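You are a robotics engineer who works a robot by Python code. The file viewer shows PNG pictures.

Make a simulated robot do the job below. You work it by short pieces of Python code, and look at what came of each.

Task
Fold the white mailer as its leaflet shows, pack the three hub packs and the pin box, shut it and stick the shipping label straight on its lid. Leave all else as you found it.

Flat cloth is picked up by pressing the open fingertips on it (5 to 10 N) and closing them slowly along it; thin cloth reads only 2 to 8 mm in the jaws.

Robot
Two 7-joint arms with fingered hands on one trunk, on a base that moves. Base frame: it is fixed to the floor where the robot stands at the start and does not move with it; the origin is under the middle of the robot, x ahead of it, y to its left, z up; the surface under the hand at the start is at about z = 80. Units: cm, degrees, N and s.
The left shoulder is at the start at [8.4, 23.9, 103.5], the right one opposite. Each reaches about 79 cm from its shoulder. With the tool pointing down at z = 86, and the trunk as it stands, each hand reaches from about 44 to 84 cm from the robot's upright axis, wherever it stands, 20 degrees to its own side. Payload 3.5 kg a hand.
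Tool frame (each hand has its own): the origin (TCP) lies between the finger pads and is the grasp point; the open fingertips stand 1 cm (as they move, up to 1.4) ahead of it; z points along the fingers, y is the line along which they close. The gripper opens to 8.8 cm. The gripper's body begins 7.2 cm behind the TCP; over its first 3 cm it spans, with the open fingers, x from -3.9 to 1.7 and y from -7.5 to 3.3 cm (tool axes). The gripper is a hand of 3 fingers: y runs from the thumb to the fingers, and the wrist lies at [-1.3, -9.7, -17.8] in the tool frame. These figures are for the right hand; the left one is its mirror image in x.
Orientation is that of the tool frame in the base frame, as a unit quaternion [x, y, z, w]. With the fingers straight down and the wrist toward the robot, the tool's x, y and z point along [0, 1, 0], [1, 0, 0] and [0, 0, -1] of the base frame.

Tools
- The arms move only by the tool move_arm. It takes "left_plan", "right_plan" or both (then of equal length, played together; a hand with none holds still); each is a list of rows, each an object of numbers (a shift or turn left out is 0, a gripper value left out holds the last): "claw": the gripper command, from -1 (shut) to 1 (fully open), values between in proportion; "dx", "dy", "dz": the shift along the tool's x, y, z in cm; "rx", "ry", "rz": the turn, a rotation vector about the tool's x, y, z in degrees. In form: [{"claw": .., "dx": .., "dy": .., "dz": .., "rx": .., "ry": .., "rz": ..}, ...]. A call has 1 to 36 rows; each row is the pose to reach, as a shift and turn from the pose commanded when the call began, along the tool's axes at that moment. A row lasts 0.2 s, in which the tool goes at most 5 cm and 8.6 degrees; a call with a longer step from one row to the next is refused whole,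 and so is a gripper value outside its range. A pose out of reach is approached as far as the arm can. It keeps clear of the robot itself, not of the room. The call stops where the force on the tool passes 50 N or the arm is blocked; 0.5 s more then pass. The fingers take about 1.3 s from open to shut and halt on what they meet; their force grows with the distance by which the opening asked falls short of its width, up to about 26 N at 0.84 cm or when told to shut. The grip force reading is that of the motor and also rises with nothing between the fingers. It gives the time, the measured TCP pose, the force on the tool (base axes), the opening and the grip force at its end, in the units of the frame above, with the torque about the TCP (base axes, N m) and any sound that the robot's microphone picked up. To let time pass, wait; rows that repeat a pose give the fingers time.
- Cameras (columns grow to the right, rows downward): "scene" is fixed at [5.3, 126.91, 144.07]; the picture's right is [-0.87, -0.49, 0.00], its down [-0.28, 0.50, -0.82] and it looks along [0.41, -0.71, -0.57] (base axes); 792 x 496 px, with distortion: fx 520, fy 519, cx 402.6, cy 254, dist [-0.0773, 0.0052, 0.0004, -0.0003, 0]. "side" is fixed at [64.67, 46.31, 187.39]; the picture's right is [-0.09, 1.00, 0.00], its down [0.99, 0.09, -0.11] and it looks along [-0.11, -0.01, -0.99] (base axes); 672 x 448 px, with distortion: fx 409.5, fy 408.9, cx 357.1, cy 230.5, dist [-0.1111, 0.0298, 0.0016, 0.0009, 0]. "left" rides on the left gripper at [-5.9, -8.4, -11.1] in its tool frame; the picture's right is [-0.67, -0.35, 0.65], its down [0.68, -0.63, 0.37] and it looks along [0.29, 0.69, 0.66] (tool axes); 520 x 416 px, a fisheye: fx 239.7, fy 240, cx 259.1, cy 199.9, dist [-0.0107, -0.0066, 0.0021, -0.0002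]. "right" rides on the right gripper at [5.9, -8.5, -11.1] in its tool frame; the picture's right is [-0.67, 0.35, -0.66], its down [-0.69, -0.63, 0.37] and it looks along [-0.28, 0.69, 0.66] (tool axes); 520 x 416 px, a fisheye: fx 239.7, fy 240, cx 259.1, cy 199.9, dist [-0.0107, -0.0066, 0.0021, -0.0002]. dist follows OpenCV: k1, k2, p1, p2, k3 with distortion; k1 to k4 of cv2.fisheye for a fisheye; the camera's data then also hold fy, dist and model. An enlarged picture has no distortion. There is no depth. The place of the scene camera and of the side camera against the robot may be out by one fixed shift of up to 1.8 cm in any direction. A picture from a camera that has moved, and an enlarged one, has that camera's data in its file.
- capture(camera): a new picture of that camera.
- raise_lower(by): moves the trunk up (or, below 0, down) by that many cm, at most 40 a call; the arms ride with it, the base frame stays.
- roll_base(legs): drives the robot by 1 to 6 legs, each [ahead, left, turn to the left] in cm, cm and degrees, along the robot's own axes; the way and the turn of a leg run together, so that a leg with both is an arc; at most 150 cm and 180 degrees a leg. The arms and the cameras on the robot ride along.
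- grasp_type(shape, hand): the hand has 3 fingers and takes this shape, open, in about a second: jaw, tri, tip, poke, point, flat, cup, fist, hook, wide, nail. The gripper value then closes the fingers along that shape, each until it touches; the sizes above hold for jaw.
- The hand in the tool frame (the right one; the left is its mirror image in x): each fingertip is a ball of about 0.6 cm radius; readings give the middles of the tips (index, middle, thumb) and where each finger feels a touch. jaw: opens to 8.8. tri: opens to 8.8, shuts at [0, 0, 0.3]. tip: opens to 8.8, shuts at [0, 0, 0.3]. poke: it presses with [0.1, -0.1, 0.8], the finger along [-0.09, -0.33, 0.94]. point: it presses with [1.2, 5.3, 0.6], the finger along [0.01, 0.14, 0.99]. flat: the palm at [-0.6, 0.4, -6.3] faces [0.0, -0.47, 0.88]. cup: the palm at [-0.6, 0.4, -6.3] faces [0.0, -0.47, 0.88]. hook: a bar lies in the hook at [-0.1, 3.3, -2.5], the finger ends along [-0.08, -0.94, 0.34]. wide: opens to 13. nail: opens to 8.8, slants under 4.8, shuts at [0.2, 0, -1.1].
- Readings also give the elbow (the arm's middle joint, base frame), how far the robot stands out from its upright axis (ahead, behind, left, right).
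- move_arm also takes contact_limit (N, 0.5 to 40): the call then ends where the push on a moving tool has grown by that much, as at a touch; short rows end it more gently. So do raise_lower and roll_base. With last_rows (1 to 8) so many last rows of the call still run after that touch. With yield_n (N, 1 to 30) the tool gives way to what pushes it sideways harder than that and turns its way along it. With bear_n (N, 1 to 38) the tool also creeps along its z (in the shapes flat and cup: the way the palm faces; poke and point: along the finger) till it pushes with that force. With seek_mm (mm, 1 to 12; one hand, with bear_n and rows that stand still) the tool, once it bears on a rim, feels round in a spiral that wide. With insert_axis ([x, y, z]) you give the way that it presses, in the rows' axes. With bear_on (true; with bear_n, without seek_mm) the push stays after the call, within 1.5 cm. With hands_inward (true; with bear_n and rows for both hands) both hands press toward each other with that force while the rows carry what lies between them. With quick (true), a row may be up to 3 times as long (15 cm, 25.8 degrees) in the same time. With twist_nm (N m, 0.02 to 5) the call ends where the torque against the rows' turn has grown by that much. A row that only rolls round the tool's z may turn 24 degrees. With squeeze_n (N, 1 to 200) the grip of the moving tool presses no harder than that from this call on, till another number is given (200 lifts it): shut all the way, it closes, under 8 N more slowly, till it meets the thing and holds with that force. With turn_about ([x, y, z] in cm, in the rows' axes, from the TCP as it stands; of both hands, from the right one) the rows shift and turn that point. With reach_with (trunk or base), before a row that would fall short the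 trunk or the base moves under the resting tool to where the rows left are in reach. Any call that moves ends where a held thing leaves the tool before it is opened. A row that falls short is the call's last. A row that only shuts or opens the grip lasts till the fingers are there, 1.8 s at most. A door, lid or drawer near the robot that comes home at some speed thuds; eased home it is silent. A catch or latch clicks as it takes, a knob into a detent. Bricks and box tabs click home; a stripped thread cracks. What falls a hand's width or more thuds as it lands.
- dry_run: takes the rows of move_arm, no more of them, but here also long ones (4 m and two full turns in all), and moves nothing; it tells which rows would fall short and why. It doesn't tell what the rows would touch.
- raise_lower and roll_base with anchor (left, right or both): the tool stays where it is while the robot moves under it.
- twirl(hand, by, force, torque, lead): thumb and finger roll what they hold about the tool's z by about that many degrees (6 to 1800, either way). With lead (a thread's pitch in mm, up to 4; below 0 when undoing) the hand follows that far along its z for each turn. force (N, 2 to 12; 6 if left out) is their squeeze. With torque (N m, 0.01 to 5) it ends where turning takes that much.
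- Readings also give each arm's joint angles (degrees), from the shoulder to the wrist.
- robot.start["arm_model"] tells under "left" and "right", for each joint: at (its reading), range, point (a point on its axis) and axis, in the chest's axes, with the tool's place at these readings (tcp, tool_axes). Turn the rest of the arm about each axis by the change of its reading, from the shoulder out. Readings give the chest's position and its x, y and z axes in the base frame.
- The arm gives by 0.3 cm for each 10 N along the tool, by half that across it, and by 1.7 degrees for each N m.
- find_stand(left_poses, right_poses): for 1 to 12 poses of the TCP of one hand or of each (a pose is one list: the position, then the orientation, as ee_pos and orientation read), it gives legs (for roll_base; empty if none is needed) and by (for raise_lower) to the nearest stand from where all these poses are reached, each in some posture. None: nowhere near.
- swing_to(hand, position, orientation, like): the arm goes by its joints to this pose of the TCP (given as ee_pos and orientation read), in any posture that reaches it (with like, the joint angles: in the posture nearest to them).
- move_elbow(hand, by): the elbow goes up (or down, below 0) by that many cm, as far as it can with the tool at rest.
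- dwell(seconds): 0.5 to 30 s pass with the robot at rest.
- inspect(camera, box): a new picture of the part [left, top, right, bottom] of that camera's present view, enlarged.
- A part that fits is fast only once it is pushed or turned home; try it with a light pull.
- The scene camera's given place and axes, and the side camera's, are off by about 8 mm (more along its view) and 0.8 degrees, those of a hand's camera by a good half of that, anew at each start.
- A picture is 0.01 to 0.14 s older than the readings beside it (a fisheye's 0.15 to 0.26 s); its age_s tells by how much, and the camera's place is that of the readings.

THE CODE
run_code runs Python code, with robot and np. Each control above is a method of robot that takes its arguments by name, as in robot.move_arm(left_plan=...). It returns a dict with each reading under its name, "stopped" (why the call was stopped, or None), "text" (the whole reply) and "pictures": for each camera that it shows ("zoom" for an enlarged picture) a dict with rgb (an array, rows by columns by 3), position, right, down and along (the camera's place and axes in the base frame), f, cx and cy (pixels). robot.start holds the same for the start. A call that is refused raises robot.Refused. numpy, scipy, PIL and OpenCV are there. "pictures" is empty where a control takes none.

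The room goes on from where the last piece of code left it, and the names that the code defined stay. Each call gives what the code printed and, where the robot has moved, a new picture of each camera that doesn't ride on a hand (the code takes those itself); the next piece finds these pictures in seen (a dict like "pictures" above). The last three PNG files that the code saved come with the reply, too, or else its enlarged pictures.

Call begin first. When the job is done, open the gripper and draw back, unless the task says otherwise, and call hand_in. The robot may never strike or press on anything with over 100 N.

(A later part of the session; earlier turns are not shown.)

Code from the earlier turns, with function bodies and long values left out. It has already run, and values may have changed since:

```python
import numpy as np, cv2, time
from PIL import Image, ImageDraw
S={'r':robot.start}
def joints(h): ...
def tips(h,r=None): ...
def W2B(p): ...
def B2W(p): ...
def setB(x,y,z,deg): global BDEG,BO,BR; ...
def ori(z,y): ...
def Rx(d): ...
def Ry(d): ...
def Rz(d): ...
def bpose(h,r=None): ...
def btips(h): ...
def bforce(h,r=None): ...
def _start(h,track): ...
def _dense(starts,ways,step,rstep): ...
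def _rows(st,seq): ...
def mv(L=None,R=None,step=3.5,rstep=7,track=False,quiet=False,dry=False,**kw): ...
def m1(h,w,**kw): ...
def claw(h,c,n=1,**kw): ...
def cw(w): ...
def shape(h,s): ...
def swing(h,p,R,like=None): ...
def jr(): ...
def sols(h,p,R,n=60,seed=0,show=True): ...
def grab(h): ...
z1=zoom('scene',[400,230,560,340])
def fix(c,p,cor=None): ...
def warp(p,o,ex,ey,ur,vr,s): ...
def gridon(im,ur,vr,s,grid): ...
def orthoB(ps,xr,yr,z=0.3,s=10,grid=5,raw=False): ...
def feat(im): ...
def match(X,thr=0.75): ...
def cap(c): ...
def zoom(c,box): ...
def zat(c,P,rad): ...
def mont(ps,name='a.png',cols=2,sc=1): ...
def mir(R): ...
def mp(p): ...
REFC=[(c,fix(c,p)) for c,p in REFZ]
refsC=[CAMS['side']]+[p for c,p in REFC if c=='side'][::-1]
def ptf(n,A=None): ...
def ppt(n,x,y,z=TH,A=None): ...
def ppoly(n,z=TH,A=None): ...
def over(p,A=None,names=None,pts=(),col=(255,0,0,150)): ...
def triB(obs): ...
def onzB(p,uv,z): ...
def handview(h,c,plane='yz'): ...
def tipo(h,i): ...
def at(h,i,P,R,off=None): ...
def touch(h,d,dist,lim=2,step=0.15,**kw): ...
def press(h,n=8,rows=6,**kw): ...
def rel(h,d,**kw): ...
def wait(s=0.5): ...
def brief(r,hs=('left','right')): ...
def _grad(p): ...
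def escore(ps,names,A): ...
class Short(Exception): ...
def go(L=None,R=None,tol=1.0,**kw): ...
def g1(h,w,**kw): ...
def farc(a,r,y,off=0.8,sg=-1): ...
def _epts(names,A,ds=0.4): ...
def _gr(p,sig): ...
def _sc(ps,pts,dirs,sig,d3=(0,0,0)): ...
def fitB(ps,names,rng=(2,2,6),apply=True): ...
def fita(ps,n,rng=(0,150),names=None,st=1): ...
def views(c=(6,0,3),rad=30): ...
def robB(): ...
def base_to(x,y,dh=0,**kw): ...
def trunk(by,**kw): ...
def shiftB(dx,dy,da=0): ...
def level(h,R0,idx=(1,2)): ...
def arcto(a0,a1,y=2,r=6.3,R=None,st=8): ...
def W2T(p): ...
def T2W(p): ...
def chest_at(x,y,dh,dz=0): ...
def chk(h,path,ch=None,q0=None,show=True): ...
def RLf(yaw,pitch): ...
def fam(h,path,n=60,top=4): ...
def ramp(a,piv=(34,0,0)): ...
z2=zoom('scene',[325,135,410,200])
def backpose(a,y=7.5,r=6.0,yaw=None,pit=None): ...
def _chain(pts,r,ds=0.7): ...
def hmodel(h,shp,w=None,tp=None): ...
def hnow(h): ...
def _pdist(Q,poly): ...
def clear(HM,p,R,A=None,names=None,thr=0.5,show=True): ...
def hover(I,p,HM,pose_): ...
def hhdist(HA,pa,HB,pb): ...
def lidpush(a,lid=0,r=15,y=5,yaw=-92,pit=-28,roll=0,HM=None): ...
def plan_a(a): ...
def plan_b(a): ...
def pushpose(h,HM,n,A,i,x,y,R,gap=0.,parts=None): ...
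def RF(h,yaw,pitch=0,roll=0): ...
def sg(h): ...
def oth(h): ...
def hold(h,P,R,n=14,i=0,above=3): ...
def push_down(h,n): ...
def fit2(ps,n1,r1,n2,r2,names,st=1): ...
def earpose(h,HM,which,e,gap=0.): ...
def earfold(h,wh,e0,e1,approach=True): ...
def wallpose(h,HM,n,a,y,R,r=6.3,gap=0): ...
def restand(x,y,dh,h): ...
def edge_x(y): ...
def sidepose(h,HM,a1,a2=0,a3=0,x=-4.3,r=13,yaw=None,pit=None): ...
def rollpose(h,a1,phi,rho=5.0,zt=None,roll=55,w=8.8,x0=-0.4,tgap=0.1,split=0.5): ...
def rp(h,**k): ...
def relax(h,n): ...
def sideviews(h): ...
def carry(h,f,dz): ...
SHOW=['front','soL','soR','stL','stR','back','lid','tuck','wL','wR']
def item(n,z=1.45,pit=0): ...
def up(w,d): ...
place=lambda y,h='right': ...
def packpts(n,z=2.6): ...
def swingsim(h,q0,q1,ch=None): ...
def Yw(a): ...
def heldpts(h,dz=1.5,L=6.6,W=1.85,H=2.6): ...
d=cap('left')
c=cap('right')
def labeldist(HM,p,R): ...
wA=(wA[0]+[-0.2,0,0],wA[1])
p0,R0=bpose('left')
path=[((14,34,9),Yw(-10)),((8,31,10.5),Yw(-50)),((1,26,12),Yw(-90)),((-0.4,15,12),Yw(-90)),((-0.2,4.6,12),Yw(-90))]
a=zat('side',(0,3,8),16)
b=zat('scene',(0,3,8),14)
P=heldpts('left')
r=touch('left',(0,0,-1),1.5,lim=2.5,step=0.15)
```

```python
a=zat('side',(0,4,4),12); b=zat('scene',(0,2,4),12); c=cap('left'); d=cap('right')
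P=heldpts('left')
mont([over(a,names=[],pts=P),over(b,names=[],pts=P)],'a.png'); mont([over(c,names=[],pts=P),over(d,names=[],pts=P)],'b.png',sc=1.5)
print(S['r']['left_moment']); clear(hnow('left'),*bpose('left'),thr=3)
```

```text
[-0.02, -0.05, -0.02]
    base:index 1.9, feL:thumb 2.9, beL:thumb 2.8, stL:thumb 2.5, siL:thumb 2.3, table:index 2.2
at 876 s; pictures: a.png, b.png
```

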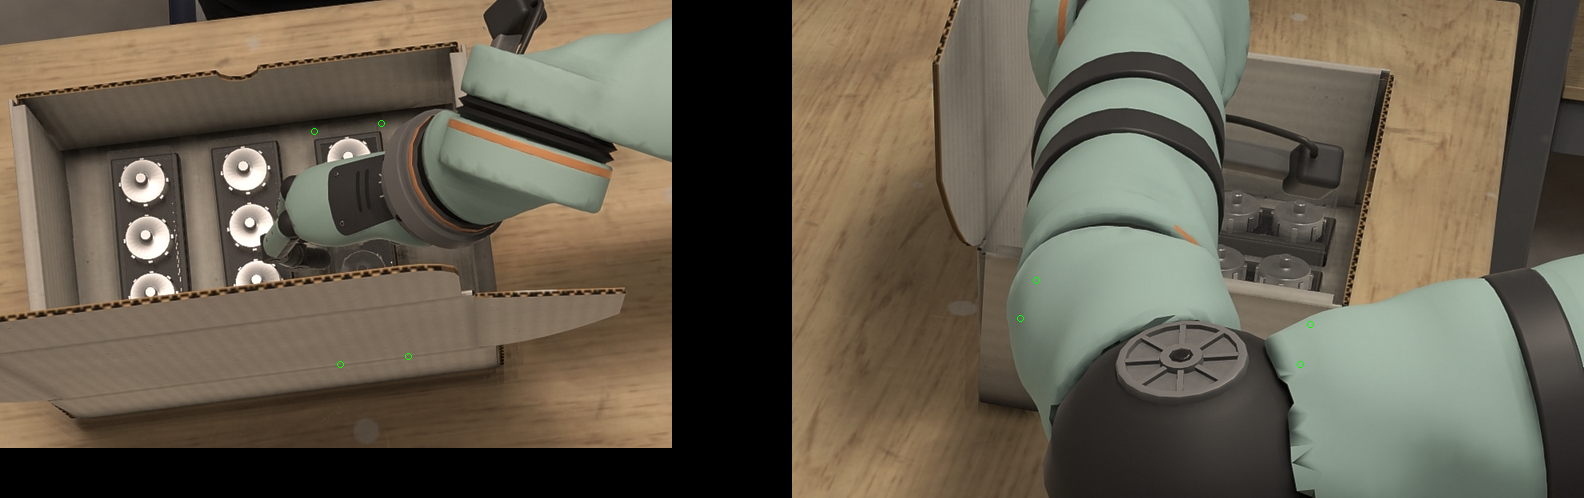

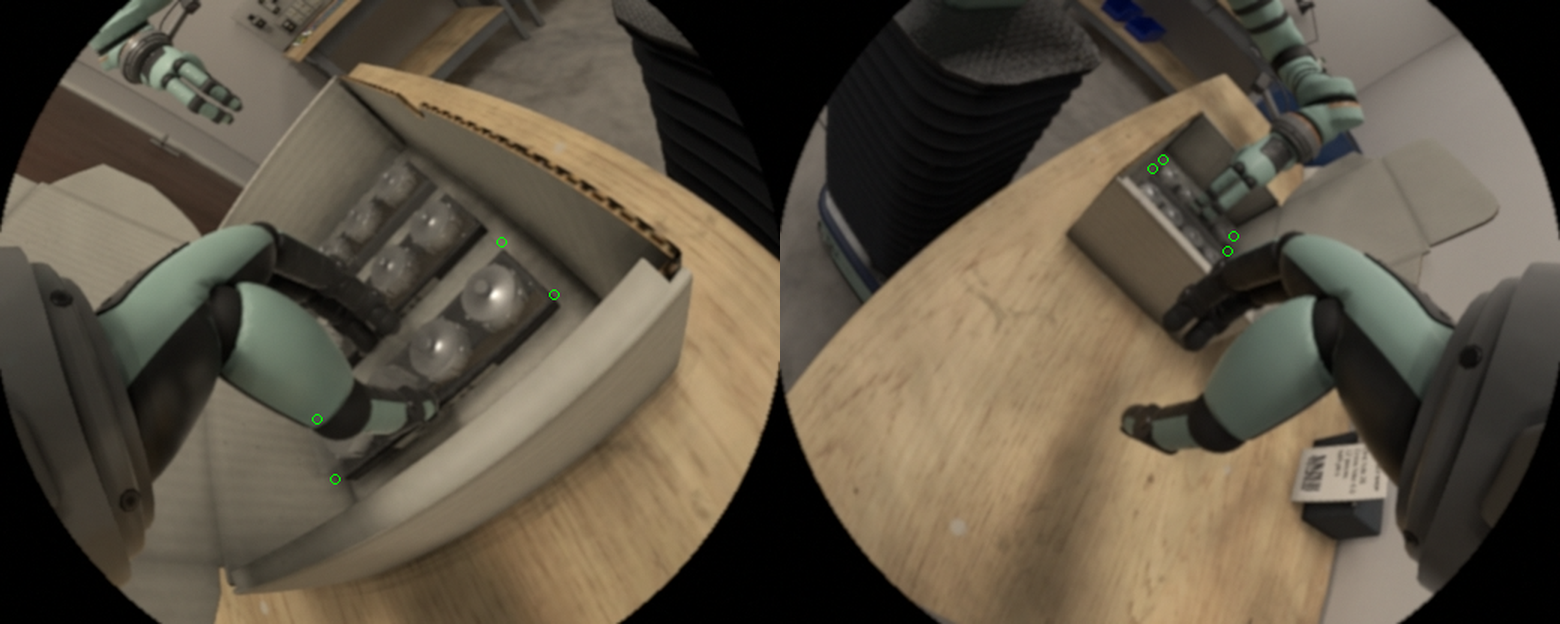

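```python
print(triB([(a,(317,138)),(c,(505/1.5,251/1.5))]),triB([(a,(381,132)),(c,(560/1.5,309/1.5))]))
print(triB([(a,(212,150)),(c,(452/1.5,196/1.5))]),triB([(a,(278,142)),(c,(486/1.5,232/1.5))]))
z=zoom('left',[200,130,420,350]); mont([over(z,names=['base'],pts=P)],'a.png',sc=1.5)
```

```text
(array([-6.09,  3.12,  1.01]), array([0.01, 0.01])) (array([-6.13,  6.72,  0.4 ]), array([0.09, 0.09]))
(array([-6.33, -2.82,  0.52]), array([0.06, 0.06])) (array([-6.22,  0.93,  0.48]), array([0.08, 0.08]))
at 876 s; pictures: a.png
```

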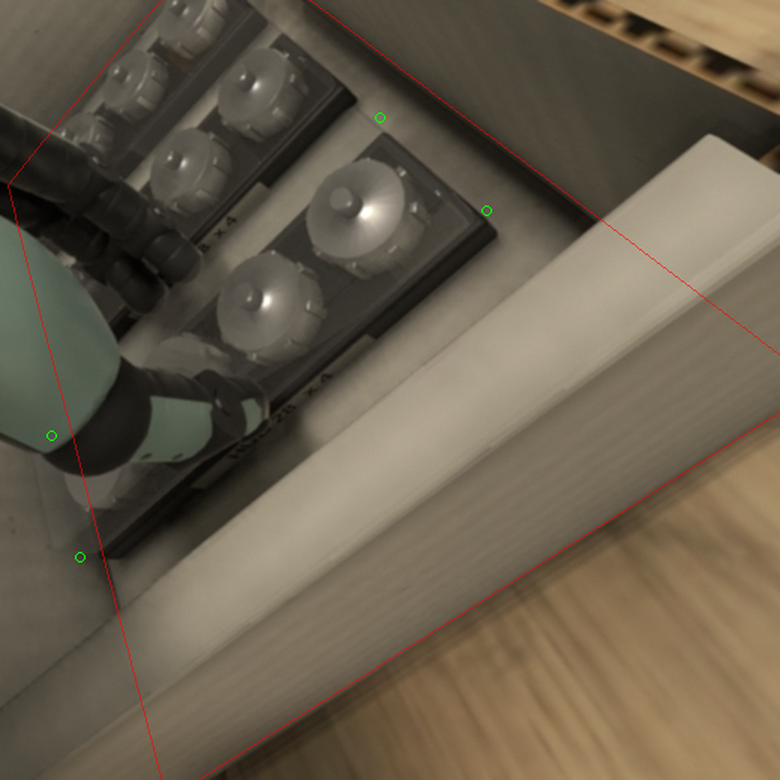

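```python
r=claw('left',cw(4.0),2); brief(r,['left'])
p0,R0=bpose('left')
go(L=[(p0+[0,0,3],R0),((0.3,4.9,11),R0)],step=1.2,contact_limit=4)
a=zat('side',(0,2,4),15); c=cap('side'); z=zoom('left',[150,100,450,380])
df=np.abs(c['rgb'].astype(int)-robot.start['pictures']['side']['rgb'].astype(int)).sum(2).clip(0,255).astype(np.uint8)
mont([a,Image.fromarray(df).convert('RGB'),z,zoom('right',[190,50,340,200])],'a.png')
```

```text
t=878 [l p=[0.42 4.69 3.17] F=[ 0.6 -0.  -0.2] w=3.95 g=0.0]
t=882 [l p=[ 0.31  5.12 10.88] F=[0.1 0.4 0.4] w=3.95 g=0.0]
at 882 s; pictures: scene, side, a.png
```

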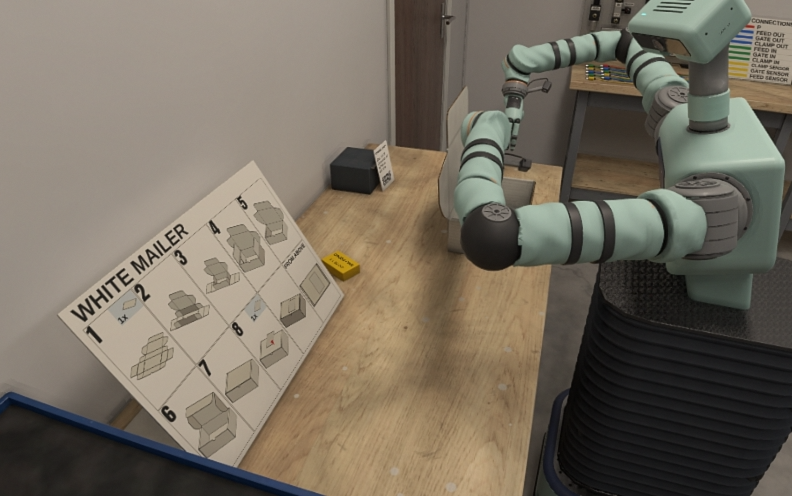

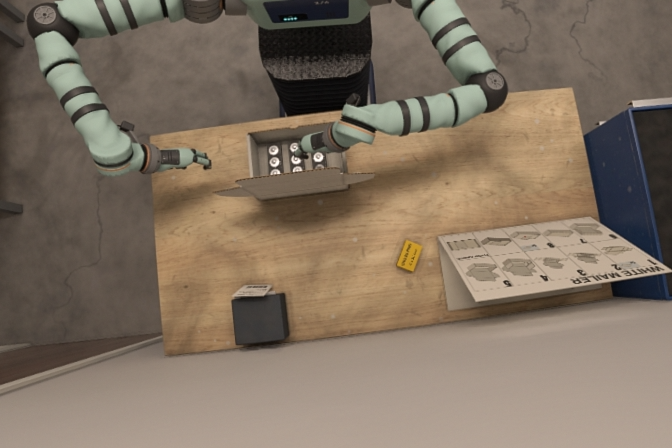

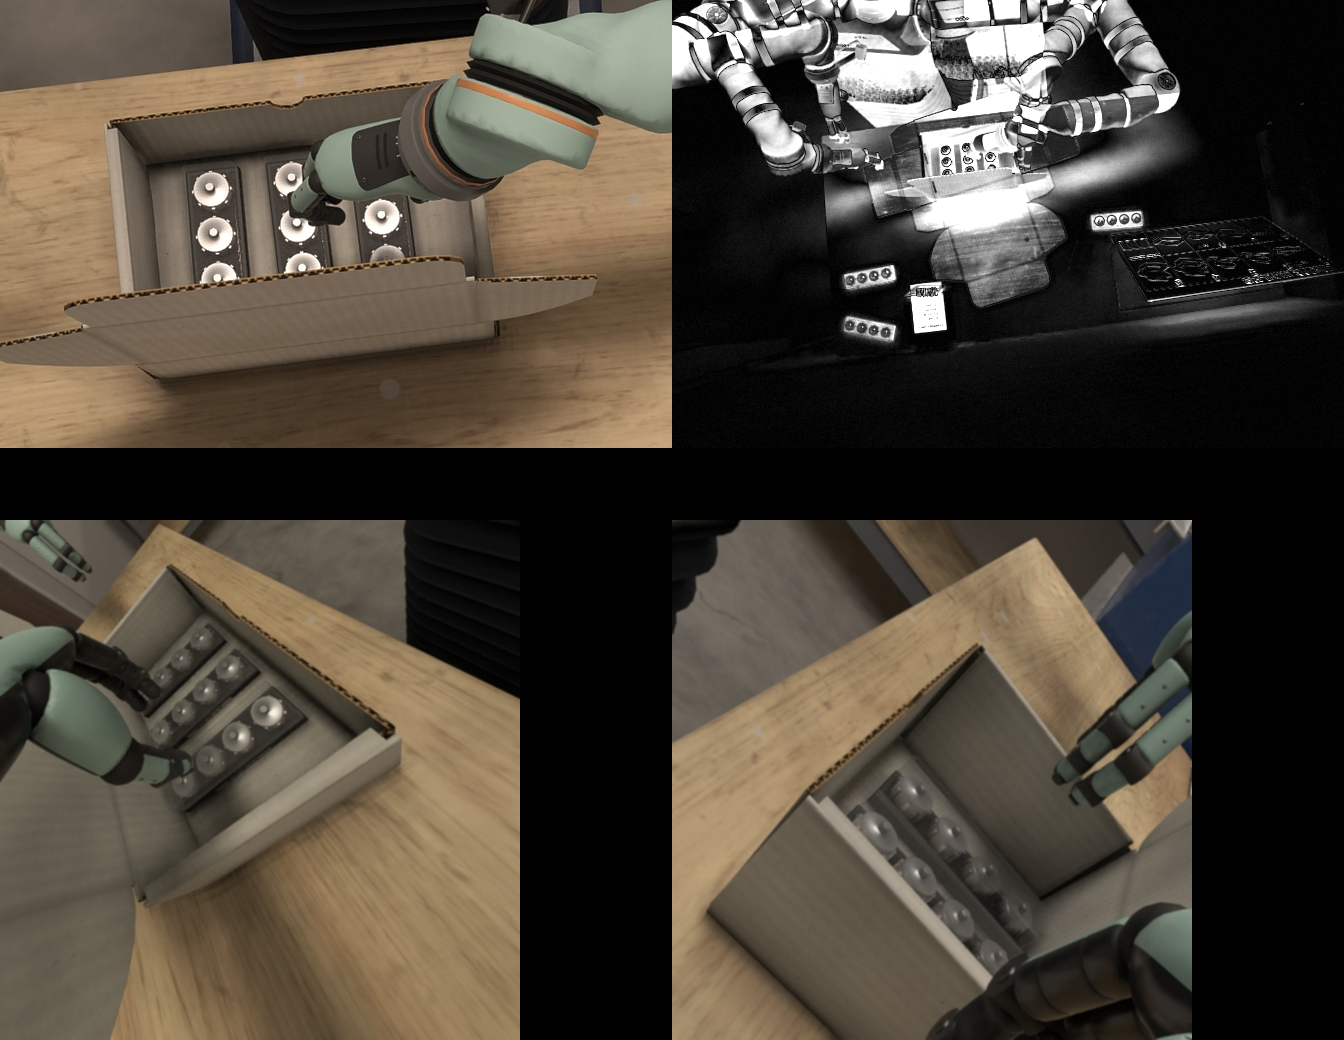

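```python
Rp_=Yw(3)
path=[((-0.3,6,11.5),Yw(-60)),((0,7.5,11.5),Yw(-25)),((0.3,8.2,11),Rp_),((0.3,8.2,1.5),Rp_),((0.3,4.3,1.5),Rp_)]
chk('left',path); HM=hmodel('left','jaw',5.5)
for p_ in path: clear(HM,np.array(p_[0],float),p_[1],thr=2.0)
```

```text
e=0.0 mg=20 [ 97.  56. -67. 124.  93. -72.  58.] elbow [-5. 44. 28.] wrist [-4. 15. 29.]
  e=0.0 mg=14 [107.  53. -76. 130.  89. -92. 111.] elbow [-5. 41. 32.] wrist [-8. 13. 29.]
  e=0.0 mg=17 [ 118.   46.  -87.  127.  101. -108.  149.] elbow [-4. 36. 36.] wrist [-9.  9. 29.]
  e=0.0 mg=19 [ 106.   40.  -94.  125.   85. -106.  153.] elbow [-3. 35. 29.] wrist [-9.  9. 19.]
  e=0.0 mg=18 [ 108.   33.  -93.  118.   87. -107.  154.] elbow [-2. 31. 29.] wrist [-9.  5. 19.]
    
    
    
    base:middle 0.4, beL:middle 1.4, soL:palm 1.6, stL:palm 1.1, siL:middle 1.0, table:middle 0.7
    base:middle 0.4, table:middle 0.7
at 882 s; pictures: none, as the robot has not moved
```

```python
go(L=[path[0]+(cw(5.5),),path[1],path[2]],step=2,rstep=6,quiet=True); jr()
go(L=[((0.3,8.2,6),Rp_),path[3]],step=0.5,contact_limit=3); print(btips('left'))
go(L=[((0.3,5.6,1.5),Rp_)],step=0.3,contact_limit=5); print(btips('left'))
a=zat('side',(0,2,4),15); z=cap('left')
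mont([over(a,names=SHOW),z],'a.png')
```

```text
left [ 119.5   45.7  -87.6  126.9  101.7 -107.   149.7] elbow [-4.75 36.37 36.55]
right [107.3  96.7 -95.5 105.1 163.1 -77.4 -54.3] elbow [-25.96 -43.63  34.61]
t=890 [l p=[0.37 8.14 1.61] F=[-0.2 -0.2  0.5] w=5.65 g=0.1]
[[ 3.73  7.82  1.23]
 [ 3.63  9.24  1.3 ]
 [-3.    7.95  1.34]]
t=892 [l p=[0.19 5.6  1.46] F=[0.5 0.2 0.9] w=5.65 g=0.1]
  | left_touch: [[-1.21, 3.73, -1.39], -, -]
[[ 3.55  5.28  1.08]
 [ 3.45  6.71  1.15]
 [-3.18  5.42  1.19]]
at 892 s; pictures: scene, side, a.png
```

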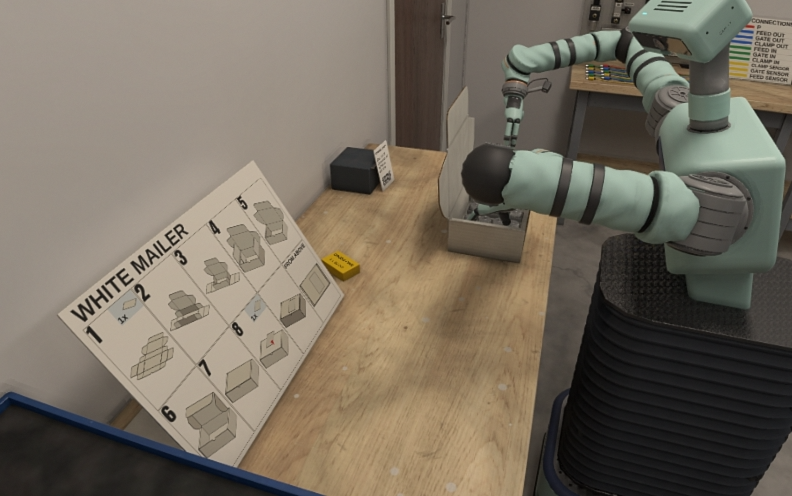

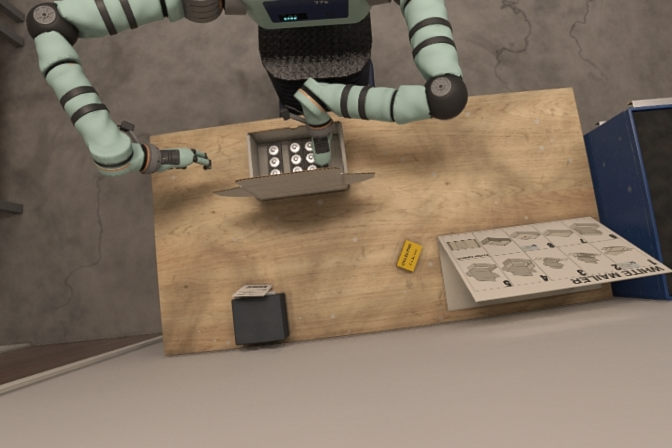

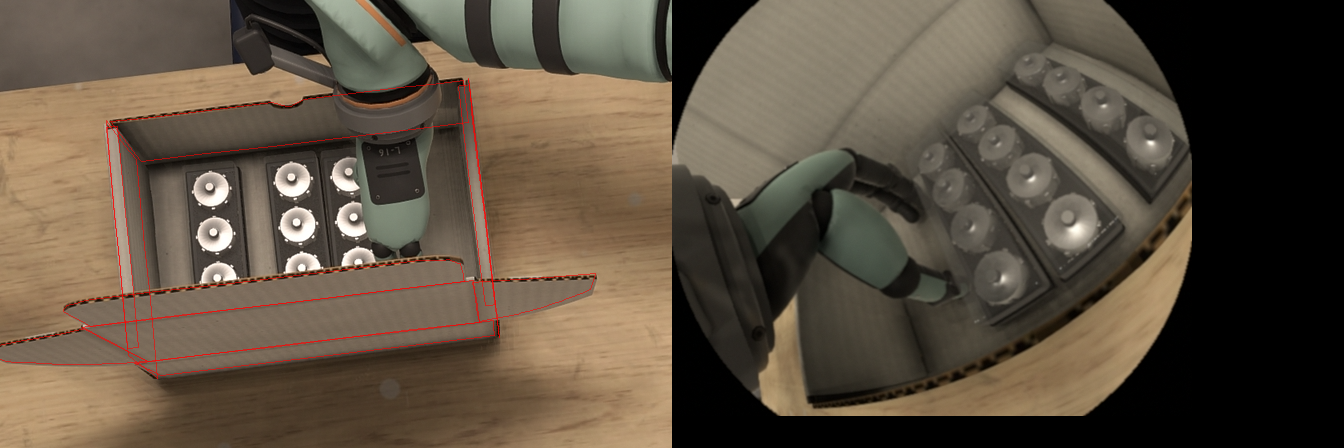

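```python
go(L=[((0.3,3.9,1.5),Rp_)],step=0.3,contact_limit=5); print(btips('left'))
go(L=[((0.3,4.8,1.6),Rp_),((0.3,5.5,11),Rp_)],step=1.5,quiet=True)
wP=item('pin',z=1.1)
path=[((0,9,11.5),Yw(-30)),((-1,20,12),Yw(-60)),((4,29,11),Yw(-55)),((16,27,9),wP[1]),up(wP,7),wP]
chk('left',path); HM=hmodel('left','jaw',8.4)
for p_ in path: clear(HM,np.array(p_[0],float),p_[1],thr=4.0)
X=HM[0][:,:3]@wP[1].T+wP[0]; print('max y of hand near leaflet',(X[:,1]+HM[0][:,3])[X[:,0]+HM[0][:,3]>22].max())
a=zat('side',(0,2,4),15); mont([over(a,names=SHOW),cap('left')],'a.png')
```

```text
t=894 [l p=[0.16 4.05 1.46] F=[ 0.5 -0.4  0.2] w=5.46 g=0.0]
  | left_touch: [[-1.26, 3.65, -1.35], -, -]
[[ 3.52  3.7   1.09]
 [ 3.43  5.13  1.15]
 [-3.25  3.85  1.26]]
  e=0.0 mg=12 [103.  57. -72. 132.  89. -90. 102.] elbow [-6. 44. 31.] wrist [-8. 15. 29.]
  e=0.0 mg=10 [ 86.  86. -60. 134. 107. -61.  32.] elbow [-16.  55.  30.] wrist [-5. 29. 30.]
  e=0.0 mg=21 [ 78.  96. -59. 123. 118. -56.   9.] elbow [-21.  58.  31.] wrist [-1. 38. 29.]
  e=0.0 mg=40 [ 86.  76. -66. 104.  94. -64.  46.] elbow [-12.  53.  28.] wrist [ 8. 33. 27.]
  e=0.0 mg=64 [ 91.  56. -65.  69. 100. -65.  27.] elbow [-6. 45. 25.] wrist [19. 30. 26.]
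  e=0.0 mg=66 [ 85.  53. -67.  68.  94. -56.  25.] elbow [-6. 44. 22.] wrist [19. 30. 19.]
    lid:middle 2.8, feL:thumb 3.3, soL:thumb 2.9, stL:thumb 2.8, siL:thumb 2.9
    
    
    
    
    table:middle 0.3
max y of hand near leaflet 34.86945008628629
at 896 s; pictures: scene, side, a.png
```

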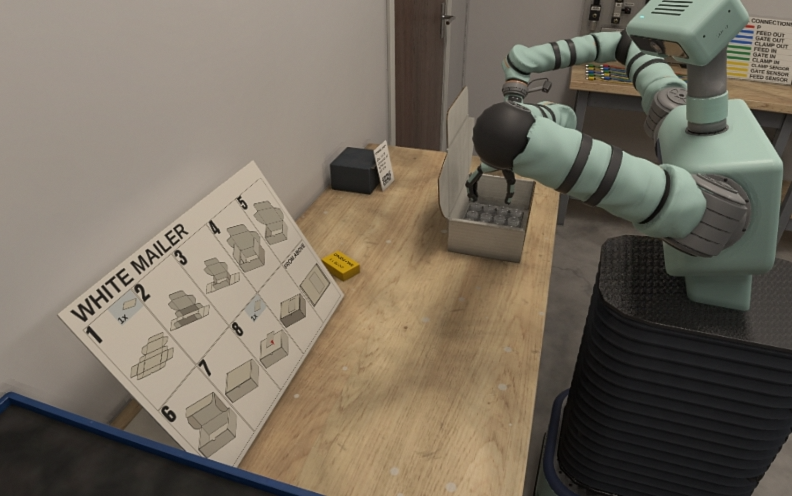

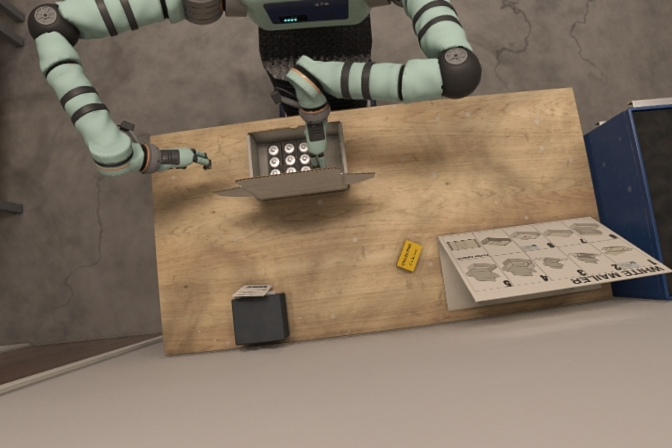

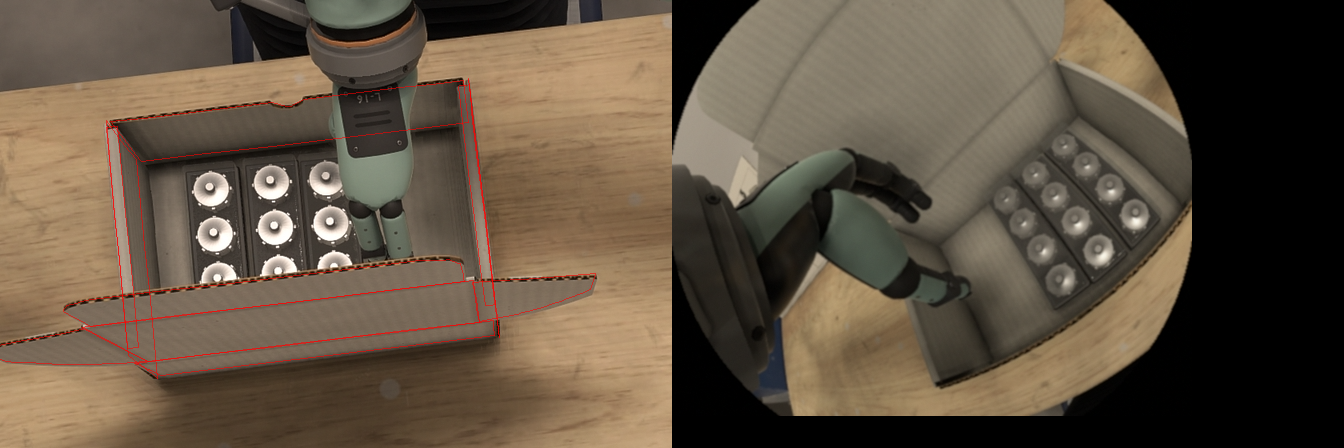

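```python
go(L=path[:3]+[path[3]+(cw(8.5),),path[4]],step=2.8,rstep=7,quiet=True); jr()
go(L=[up(wP,3)],step=1,contact_limit=4); print(btips('left'))
def pinpts(z=0):
    p,R=item('pin',z=0); return [p+a*2.22*R[:,0]+b*3.42*R[:,1]+[0,0,z] for a in(-1,1) for b in(-1,1)]
a=zat('side',(27,25,2),10); z=cap('left')
mont([over(a,names=[],pts=pinpts(2.1)),over(z,names=[],pts=pinpts(2.1))],'a.png')
```

```text
left [ 89.7  56.7 -64.2  70.9  99.1 -65.5  28.7] elbow [-6.17 45.33 25.07]
right [107.4  96.9 -95.5 105.3 163.1 -77.5 -54.2] elbow [-26.13 -43.54  34.75]
t=904 [l p=[27.02 24.84  4.13] F=[-0.3  0.1  0.1] w=8.19 g=0.0]
[[30.98 22.2   3.9 ]
 [31.76 23.34  3.86]
 [22.66 27.03  4.  ]]
at 904 s; pictures: scene, side, a.png
```

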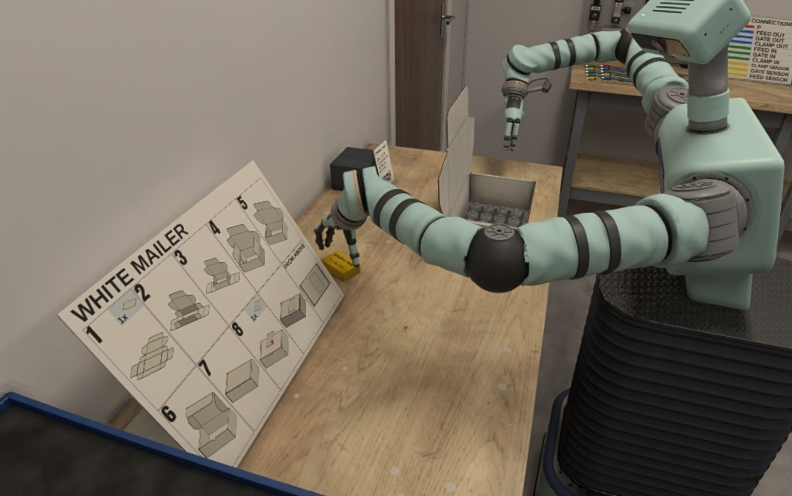

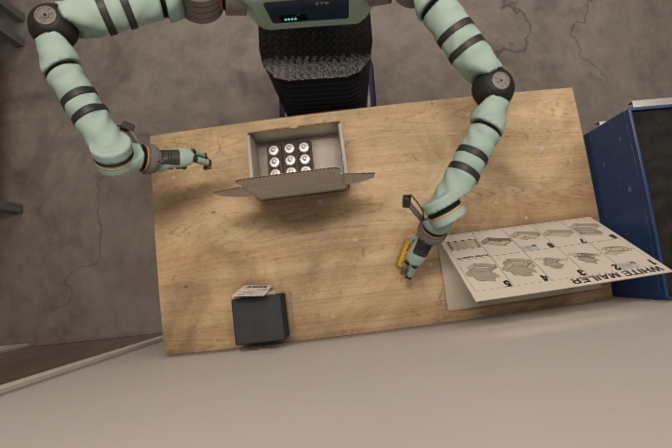

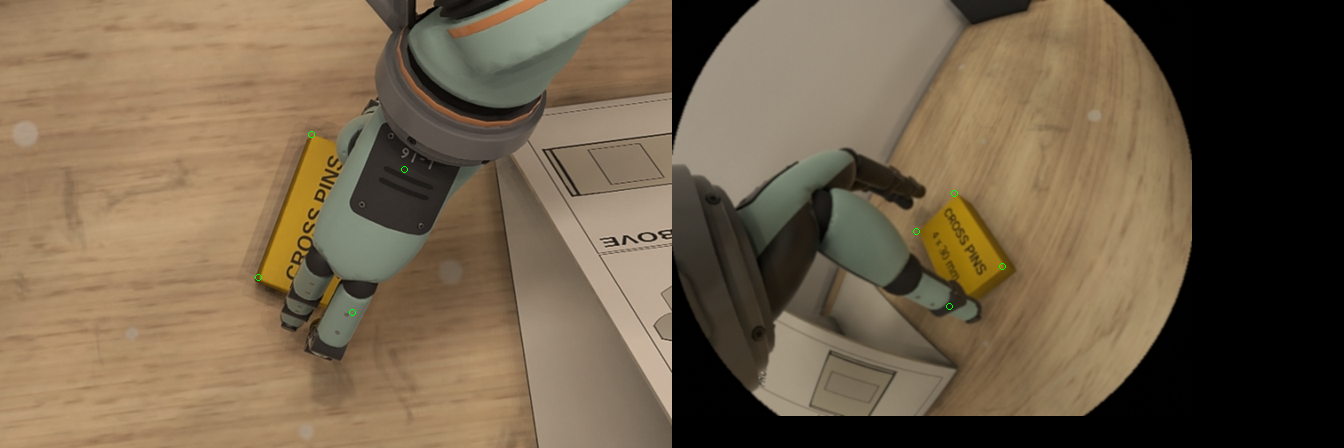

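```python
go(L=[(wP[0]+[0,0,0.1],wP[1])],step=0.5,contact_limit=3); print(btips('left'))
r=claw('left',-1,2,squeeze_n=12); brief(r,['left'])
assert 6.0<S['r']['left_width']<7.2
p0,R0=bpose('left')
go(L=[(p0+[0,0,3],R0)],step=0.8); print(S['r']['left_moment'])
def hp(h,dz=1.2):
    p,R=bpose(h); return [p+R@np.array([a*2.22,b*3.42,dz-z]) for a in(-1,1) for b in(-1,1) for z in (0,2.1)]
z1=zoom('left',[200,170,400,370]); P1=hp('left'); wait(4); z2=zoom('left',[200,170,400,370]); brief(S['r'],['left'])
mont([over(z1,names=[],pts=P1),over(z2,names=[],pts=P1)],'a.png')
```

```text
t=905 [l p=[27.17 24.92  1.28] F=[-1.1 -0.6  0.8] w=8.19 g=0.1]
[[31.11 22.24  1.07]
 [31.9  23.38  1.04]
 [22.83 27.15  1.12]]
t=906 [l p=[27.17 24.92  1.27] F=[ 0.5 -0.  -0.2] w=7.36 g=8.3]
  | left_touch: [-, [0.79, 3.04, 0.26], [0.07, -3.89, -0.76]]
Traceback (most recent call last):
  File "code126", line 3, in <module>
    assert 6.0<S['r']['left_width']<7.2
           ^^^^^^^^^^^^^^^^^^^^^^^^^^^^
AssertionError
at 906 s; pictures: scene, side
```

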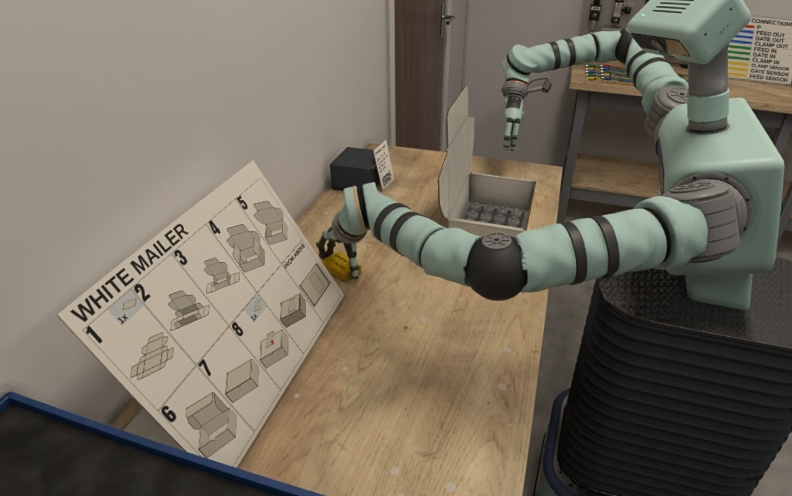

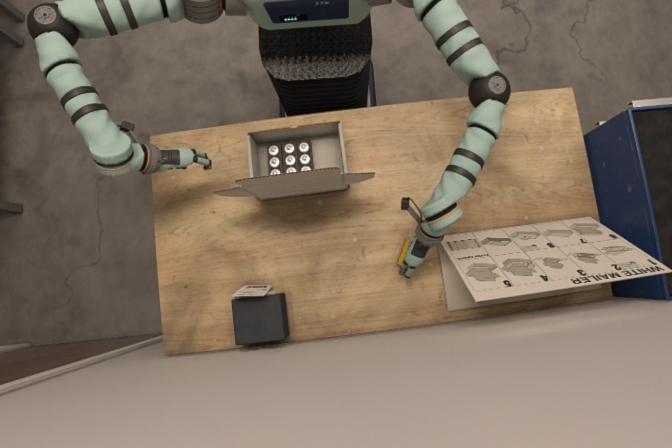

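```python
r=claw('left',-1,4,squeeze_n=12); brief(r,['left']); print(S['r']['left_fingertips'])
def hp(h,dz=1.2):
    p,R=bpose(h); return [p+R@np.array([a*2.22,b*3.42,dz-z]) for a in(-1,1) for b in(-1,1) for z in (0,2.1)]
z1=zoom('left',[180,150,400,370]); b=zat('scene',(27,25,2),7)
mont([over(z1,names=[],pts=hp('left')),b],'a.png')
```

```text
t=907 [l p=[27.16 24.92  1.29] F=[-0.5  0.5 -0.6] w=7.30 g=12.1]
  | left_touch: [[-0.64, 3.4, -0.97], [0.92, 3.47, 0.26], [-0.01, -3.6, -0.21]]
[[-0.52, 4.08, 0.5], [0.85, 3.78, 0.29], [-0.05, -3.97, 0.22]]
at 907 s; pictures: scene, side, a.png
```

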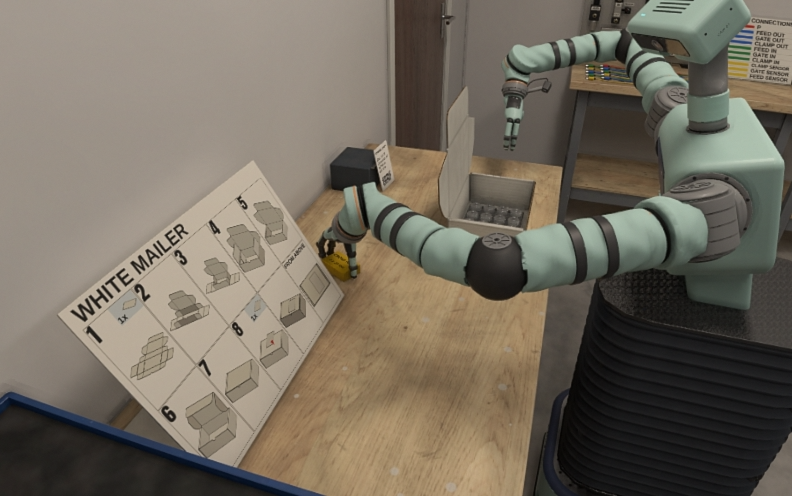

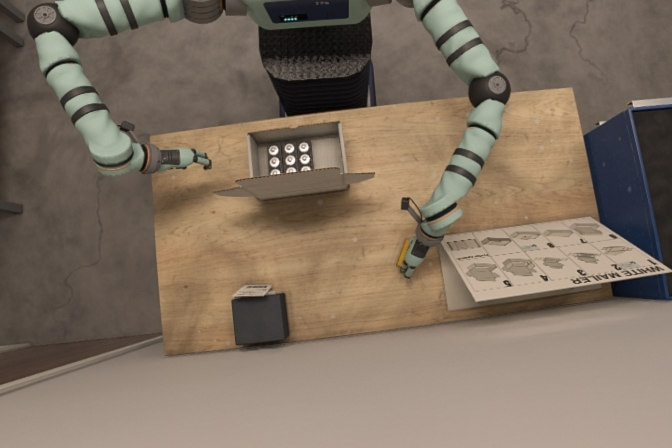

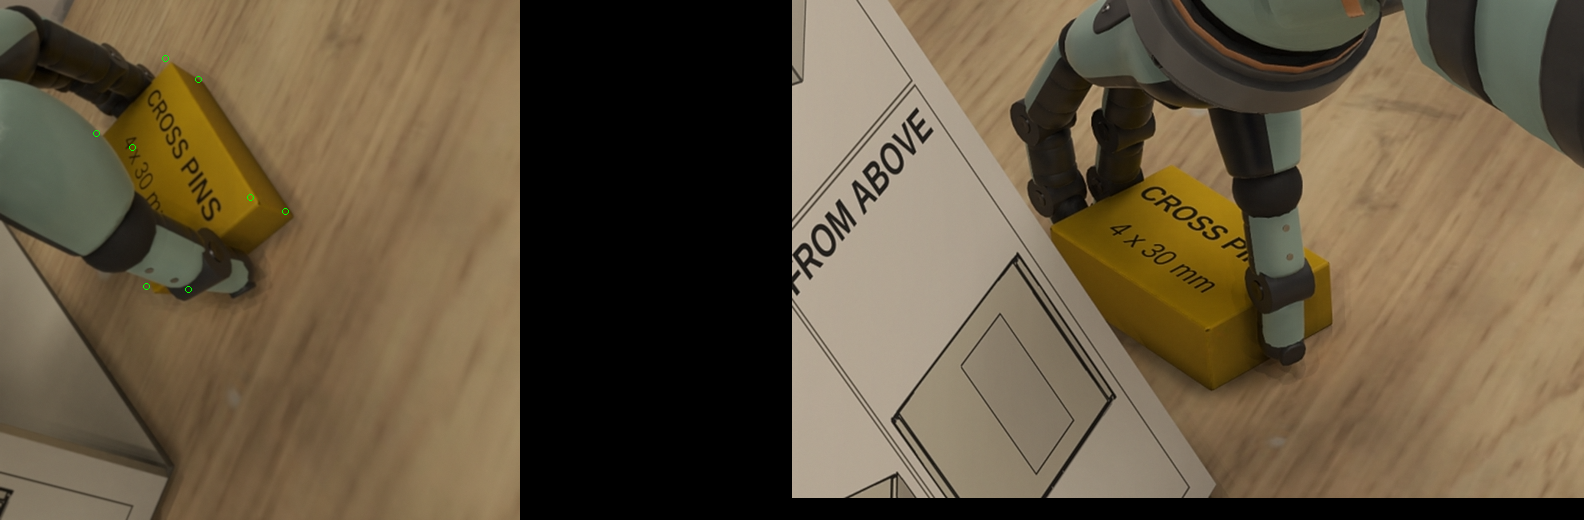

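```python
p0,R0=bpose('left')
go(L=[(p0+[0,0,2.5],R0)],step=0.8); print(S['r']['left_moment'])
z1=zoom('left',[180,150,400,370]); P1=hp('left'); wait(4); z2=zoom('left',[180,150,400,370]); brief(S['r'],['left'])
mont([over(z1,names=[],pts=P1),over(z2,names=[],pts=P1)],'a.png')
```

```text
t=909 [l p=[27.24 24.93  3.62] F=[-0.  -0.5 -0.4] w=7.30 g=12.1]
  | left_touch: [[-0.55, 3.45, -0.71], [0.99, 3.36, 0.35], [-0.05, -3.59, -0.23]]
[-0.02, -0.02, 0.0]
t=913 [l p=[27.22 24.92  3.62] F=[ 0.2 -0.7 -0.2] w=7.31 g=11.7]
  | left_touch: [[-0.6, 3.42, -0.84], [0.84, 3.42, 0.29], [0.01, -3.55, -0.17]]
at 913 s; pictures: scene, side, a.png
```

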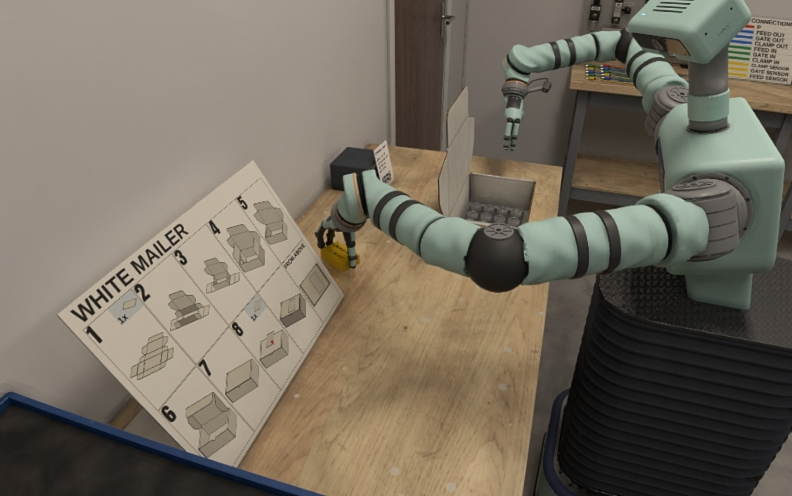

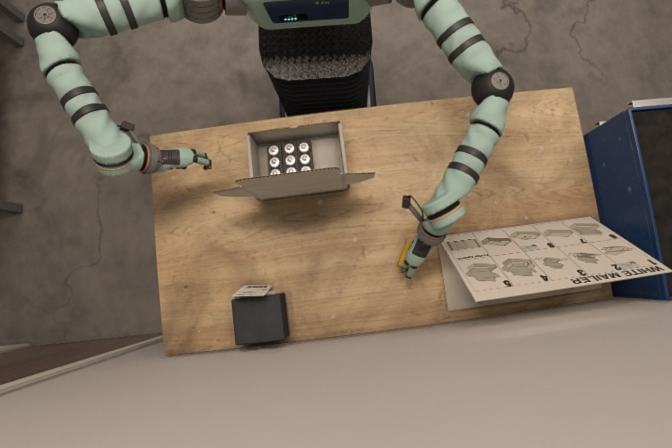

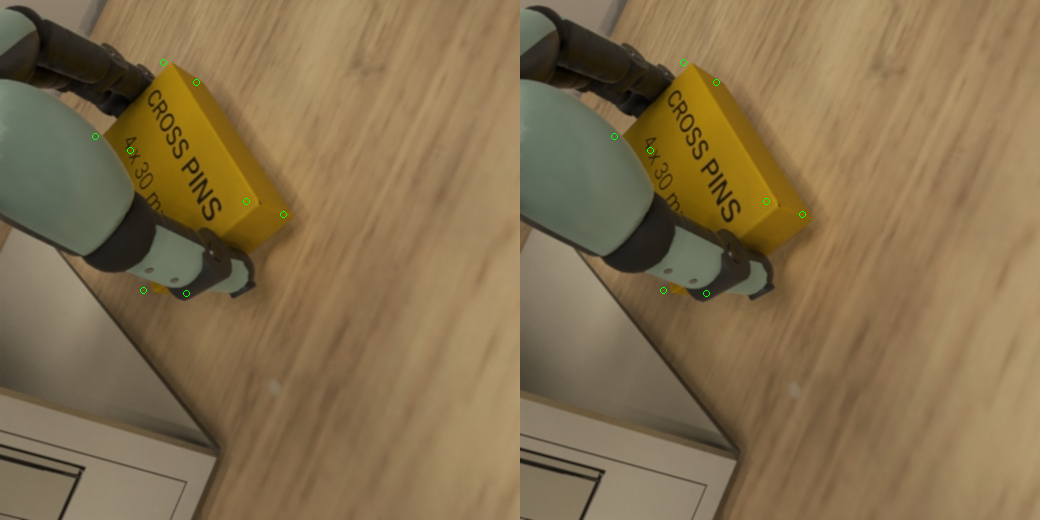

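```python
path=[up(wP,6),((16,27,9.5),wP[1]),((4,29,11.5),Yw(-55)),((-1,20,12),Yw(-60)),((-0.3,9,12),Yw(-30)),((0,6.0,11.5),Yw(0))]
go(L=path,step=2.2,rstep=6); jr()
z1=zoom('left',[150,120,420,390]); 
go(L=[((0.3,6.0,6),Yw(0)),((0.3,6.0,2.2),Yw(0))],step=0.5,contact_limit=3)
r=touch('left',(0,0,-1),1.2,lim=2.5,step=0.15); print(bpose('left')[0])
z2=zoom('left',[150,120,420,390]); a=zat('side',(0,3,4),13)
mont([z1,z2,a],'a.png')
```

```text
t=915 STOP: stopped in row 8 (left hand): the held thing left the tool; the commanded pose is now the measured one [l p=[19.38 26.22  8.78] F=[-0.5  0.  -0.6] w=5.59 g=0.0]
Traceback (most recent call last):
  File "code129", line 2, in <module>
    go(L=path,step=2.2,rstep=6); jr()
    ~~^^^^^^^^^^^^^^^^^^^^^^^^^
Short: left hand fell short: at [19.38 26.22  8.78], wanted [ 0.   6.  11.5]
at 915 s; pictures: scene, side
```

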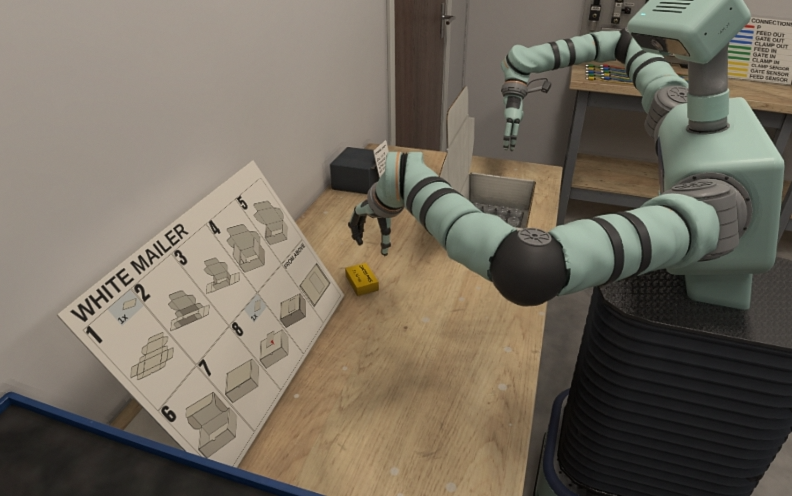

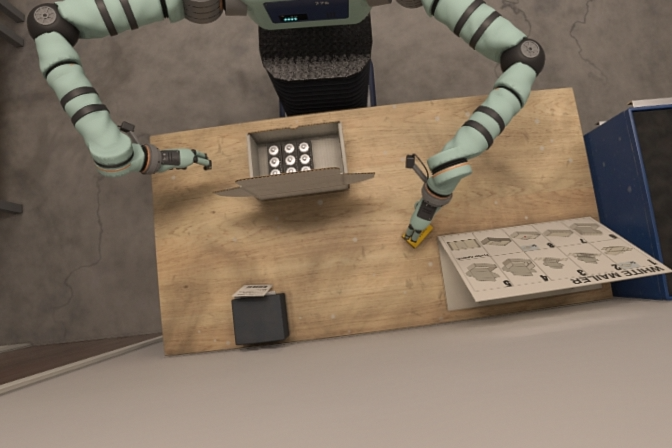

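```python
go(L=[((12,30,14),Yw(-30))],quiet=True)
a=zat('side',(21,27,1),8); b=zat('scene',(21,27,1),7); c=cap('left')
mont([a,b],'a.png'); mont([orthoB(a,(13,29),(19,35),z=2.1,s=35,grid=1),orthoB(b,(13,29),(19,35),z=2.1,s=35,grid=1)],'b.png')
```

```text
at 918 s; pictures: scene, side, a.png, b.png
```

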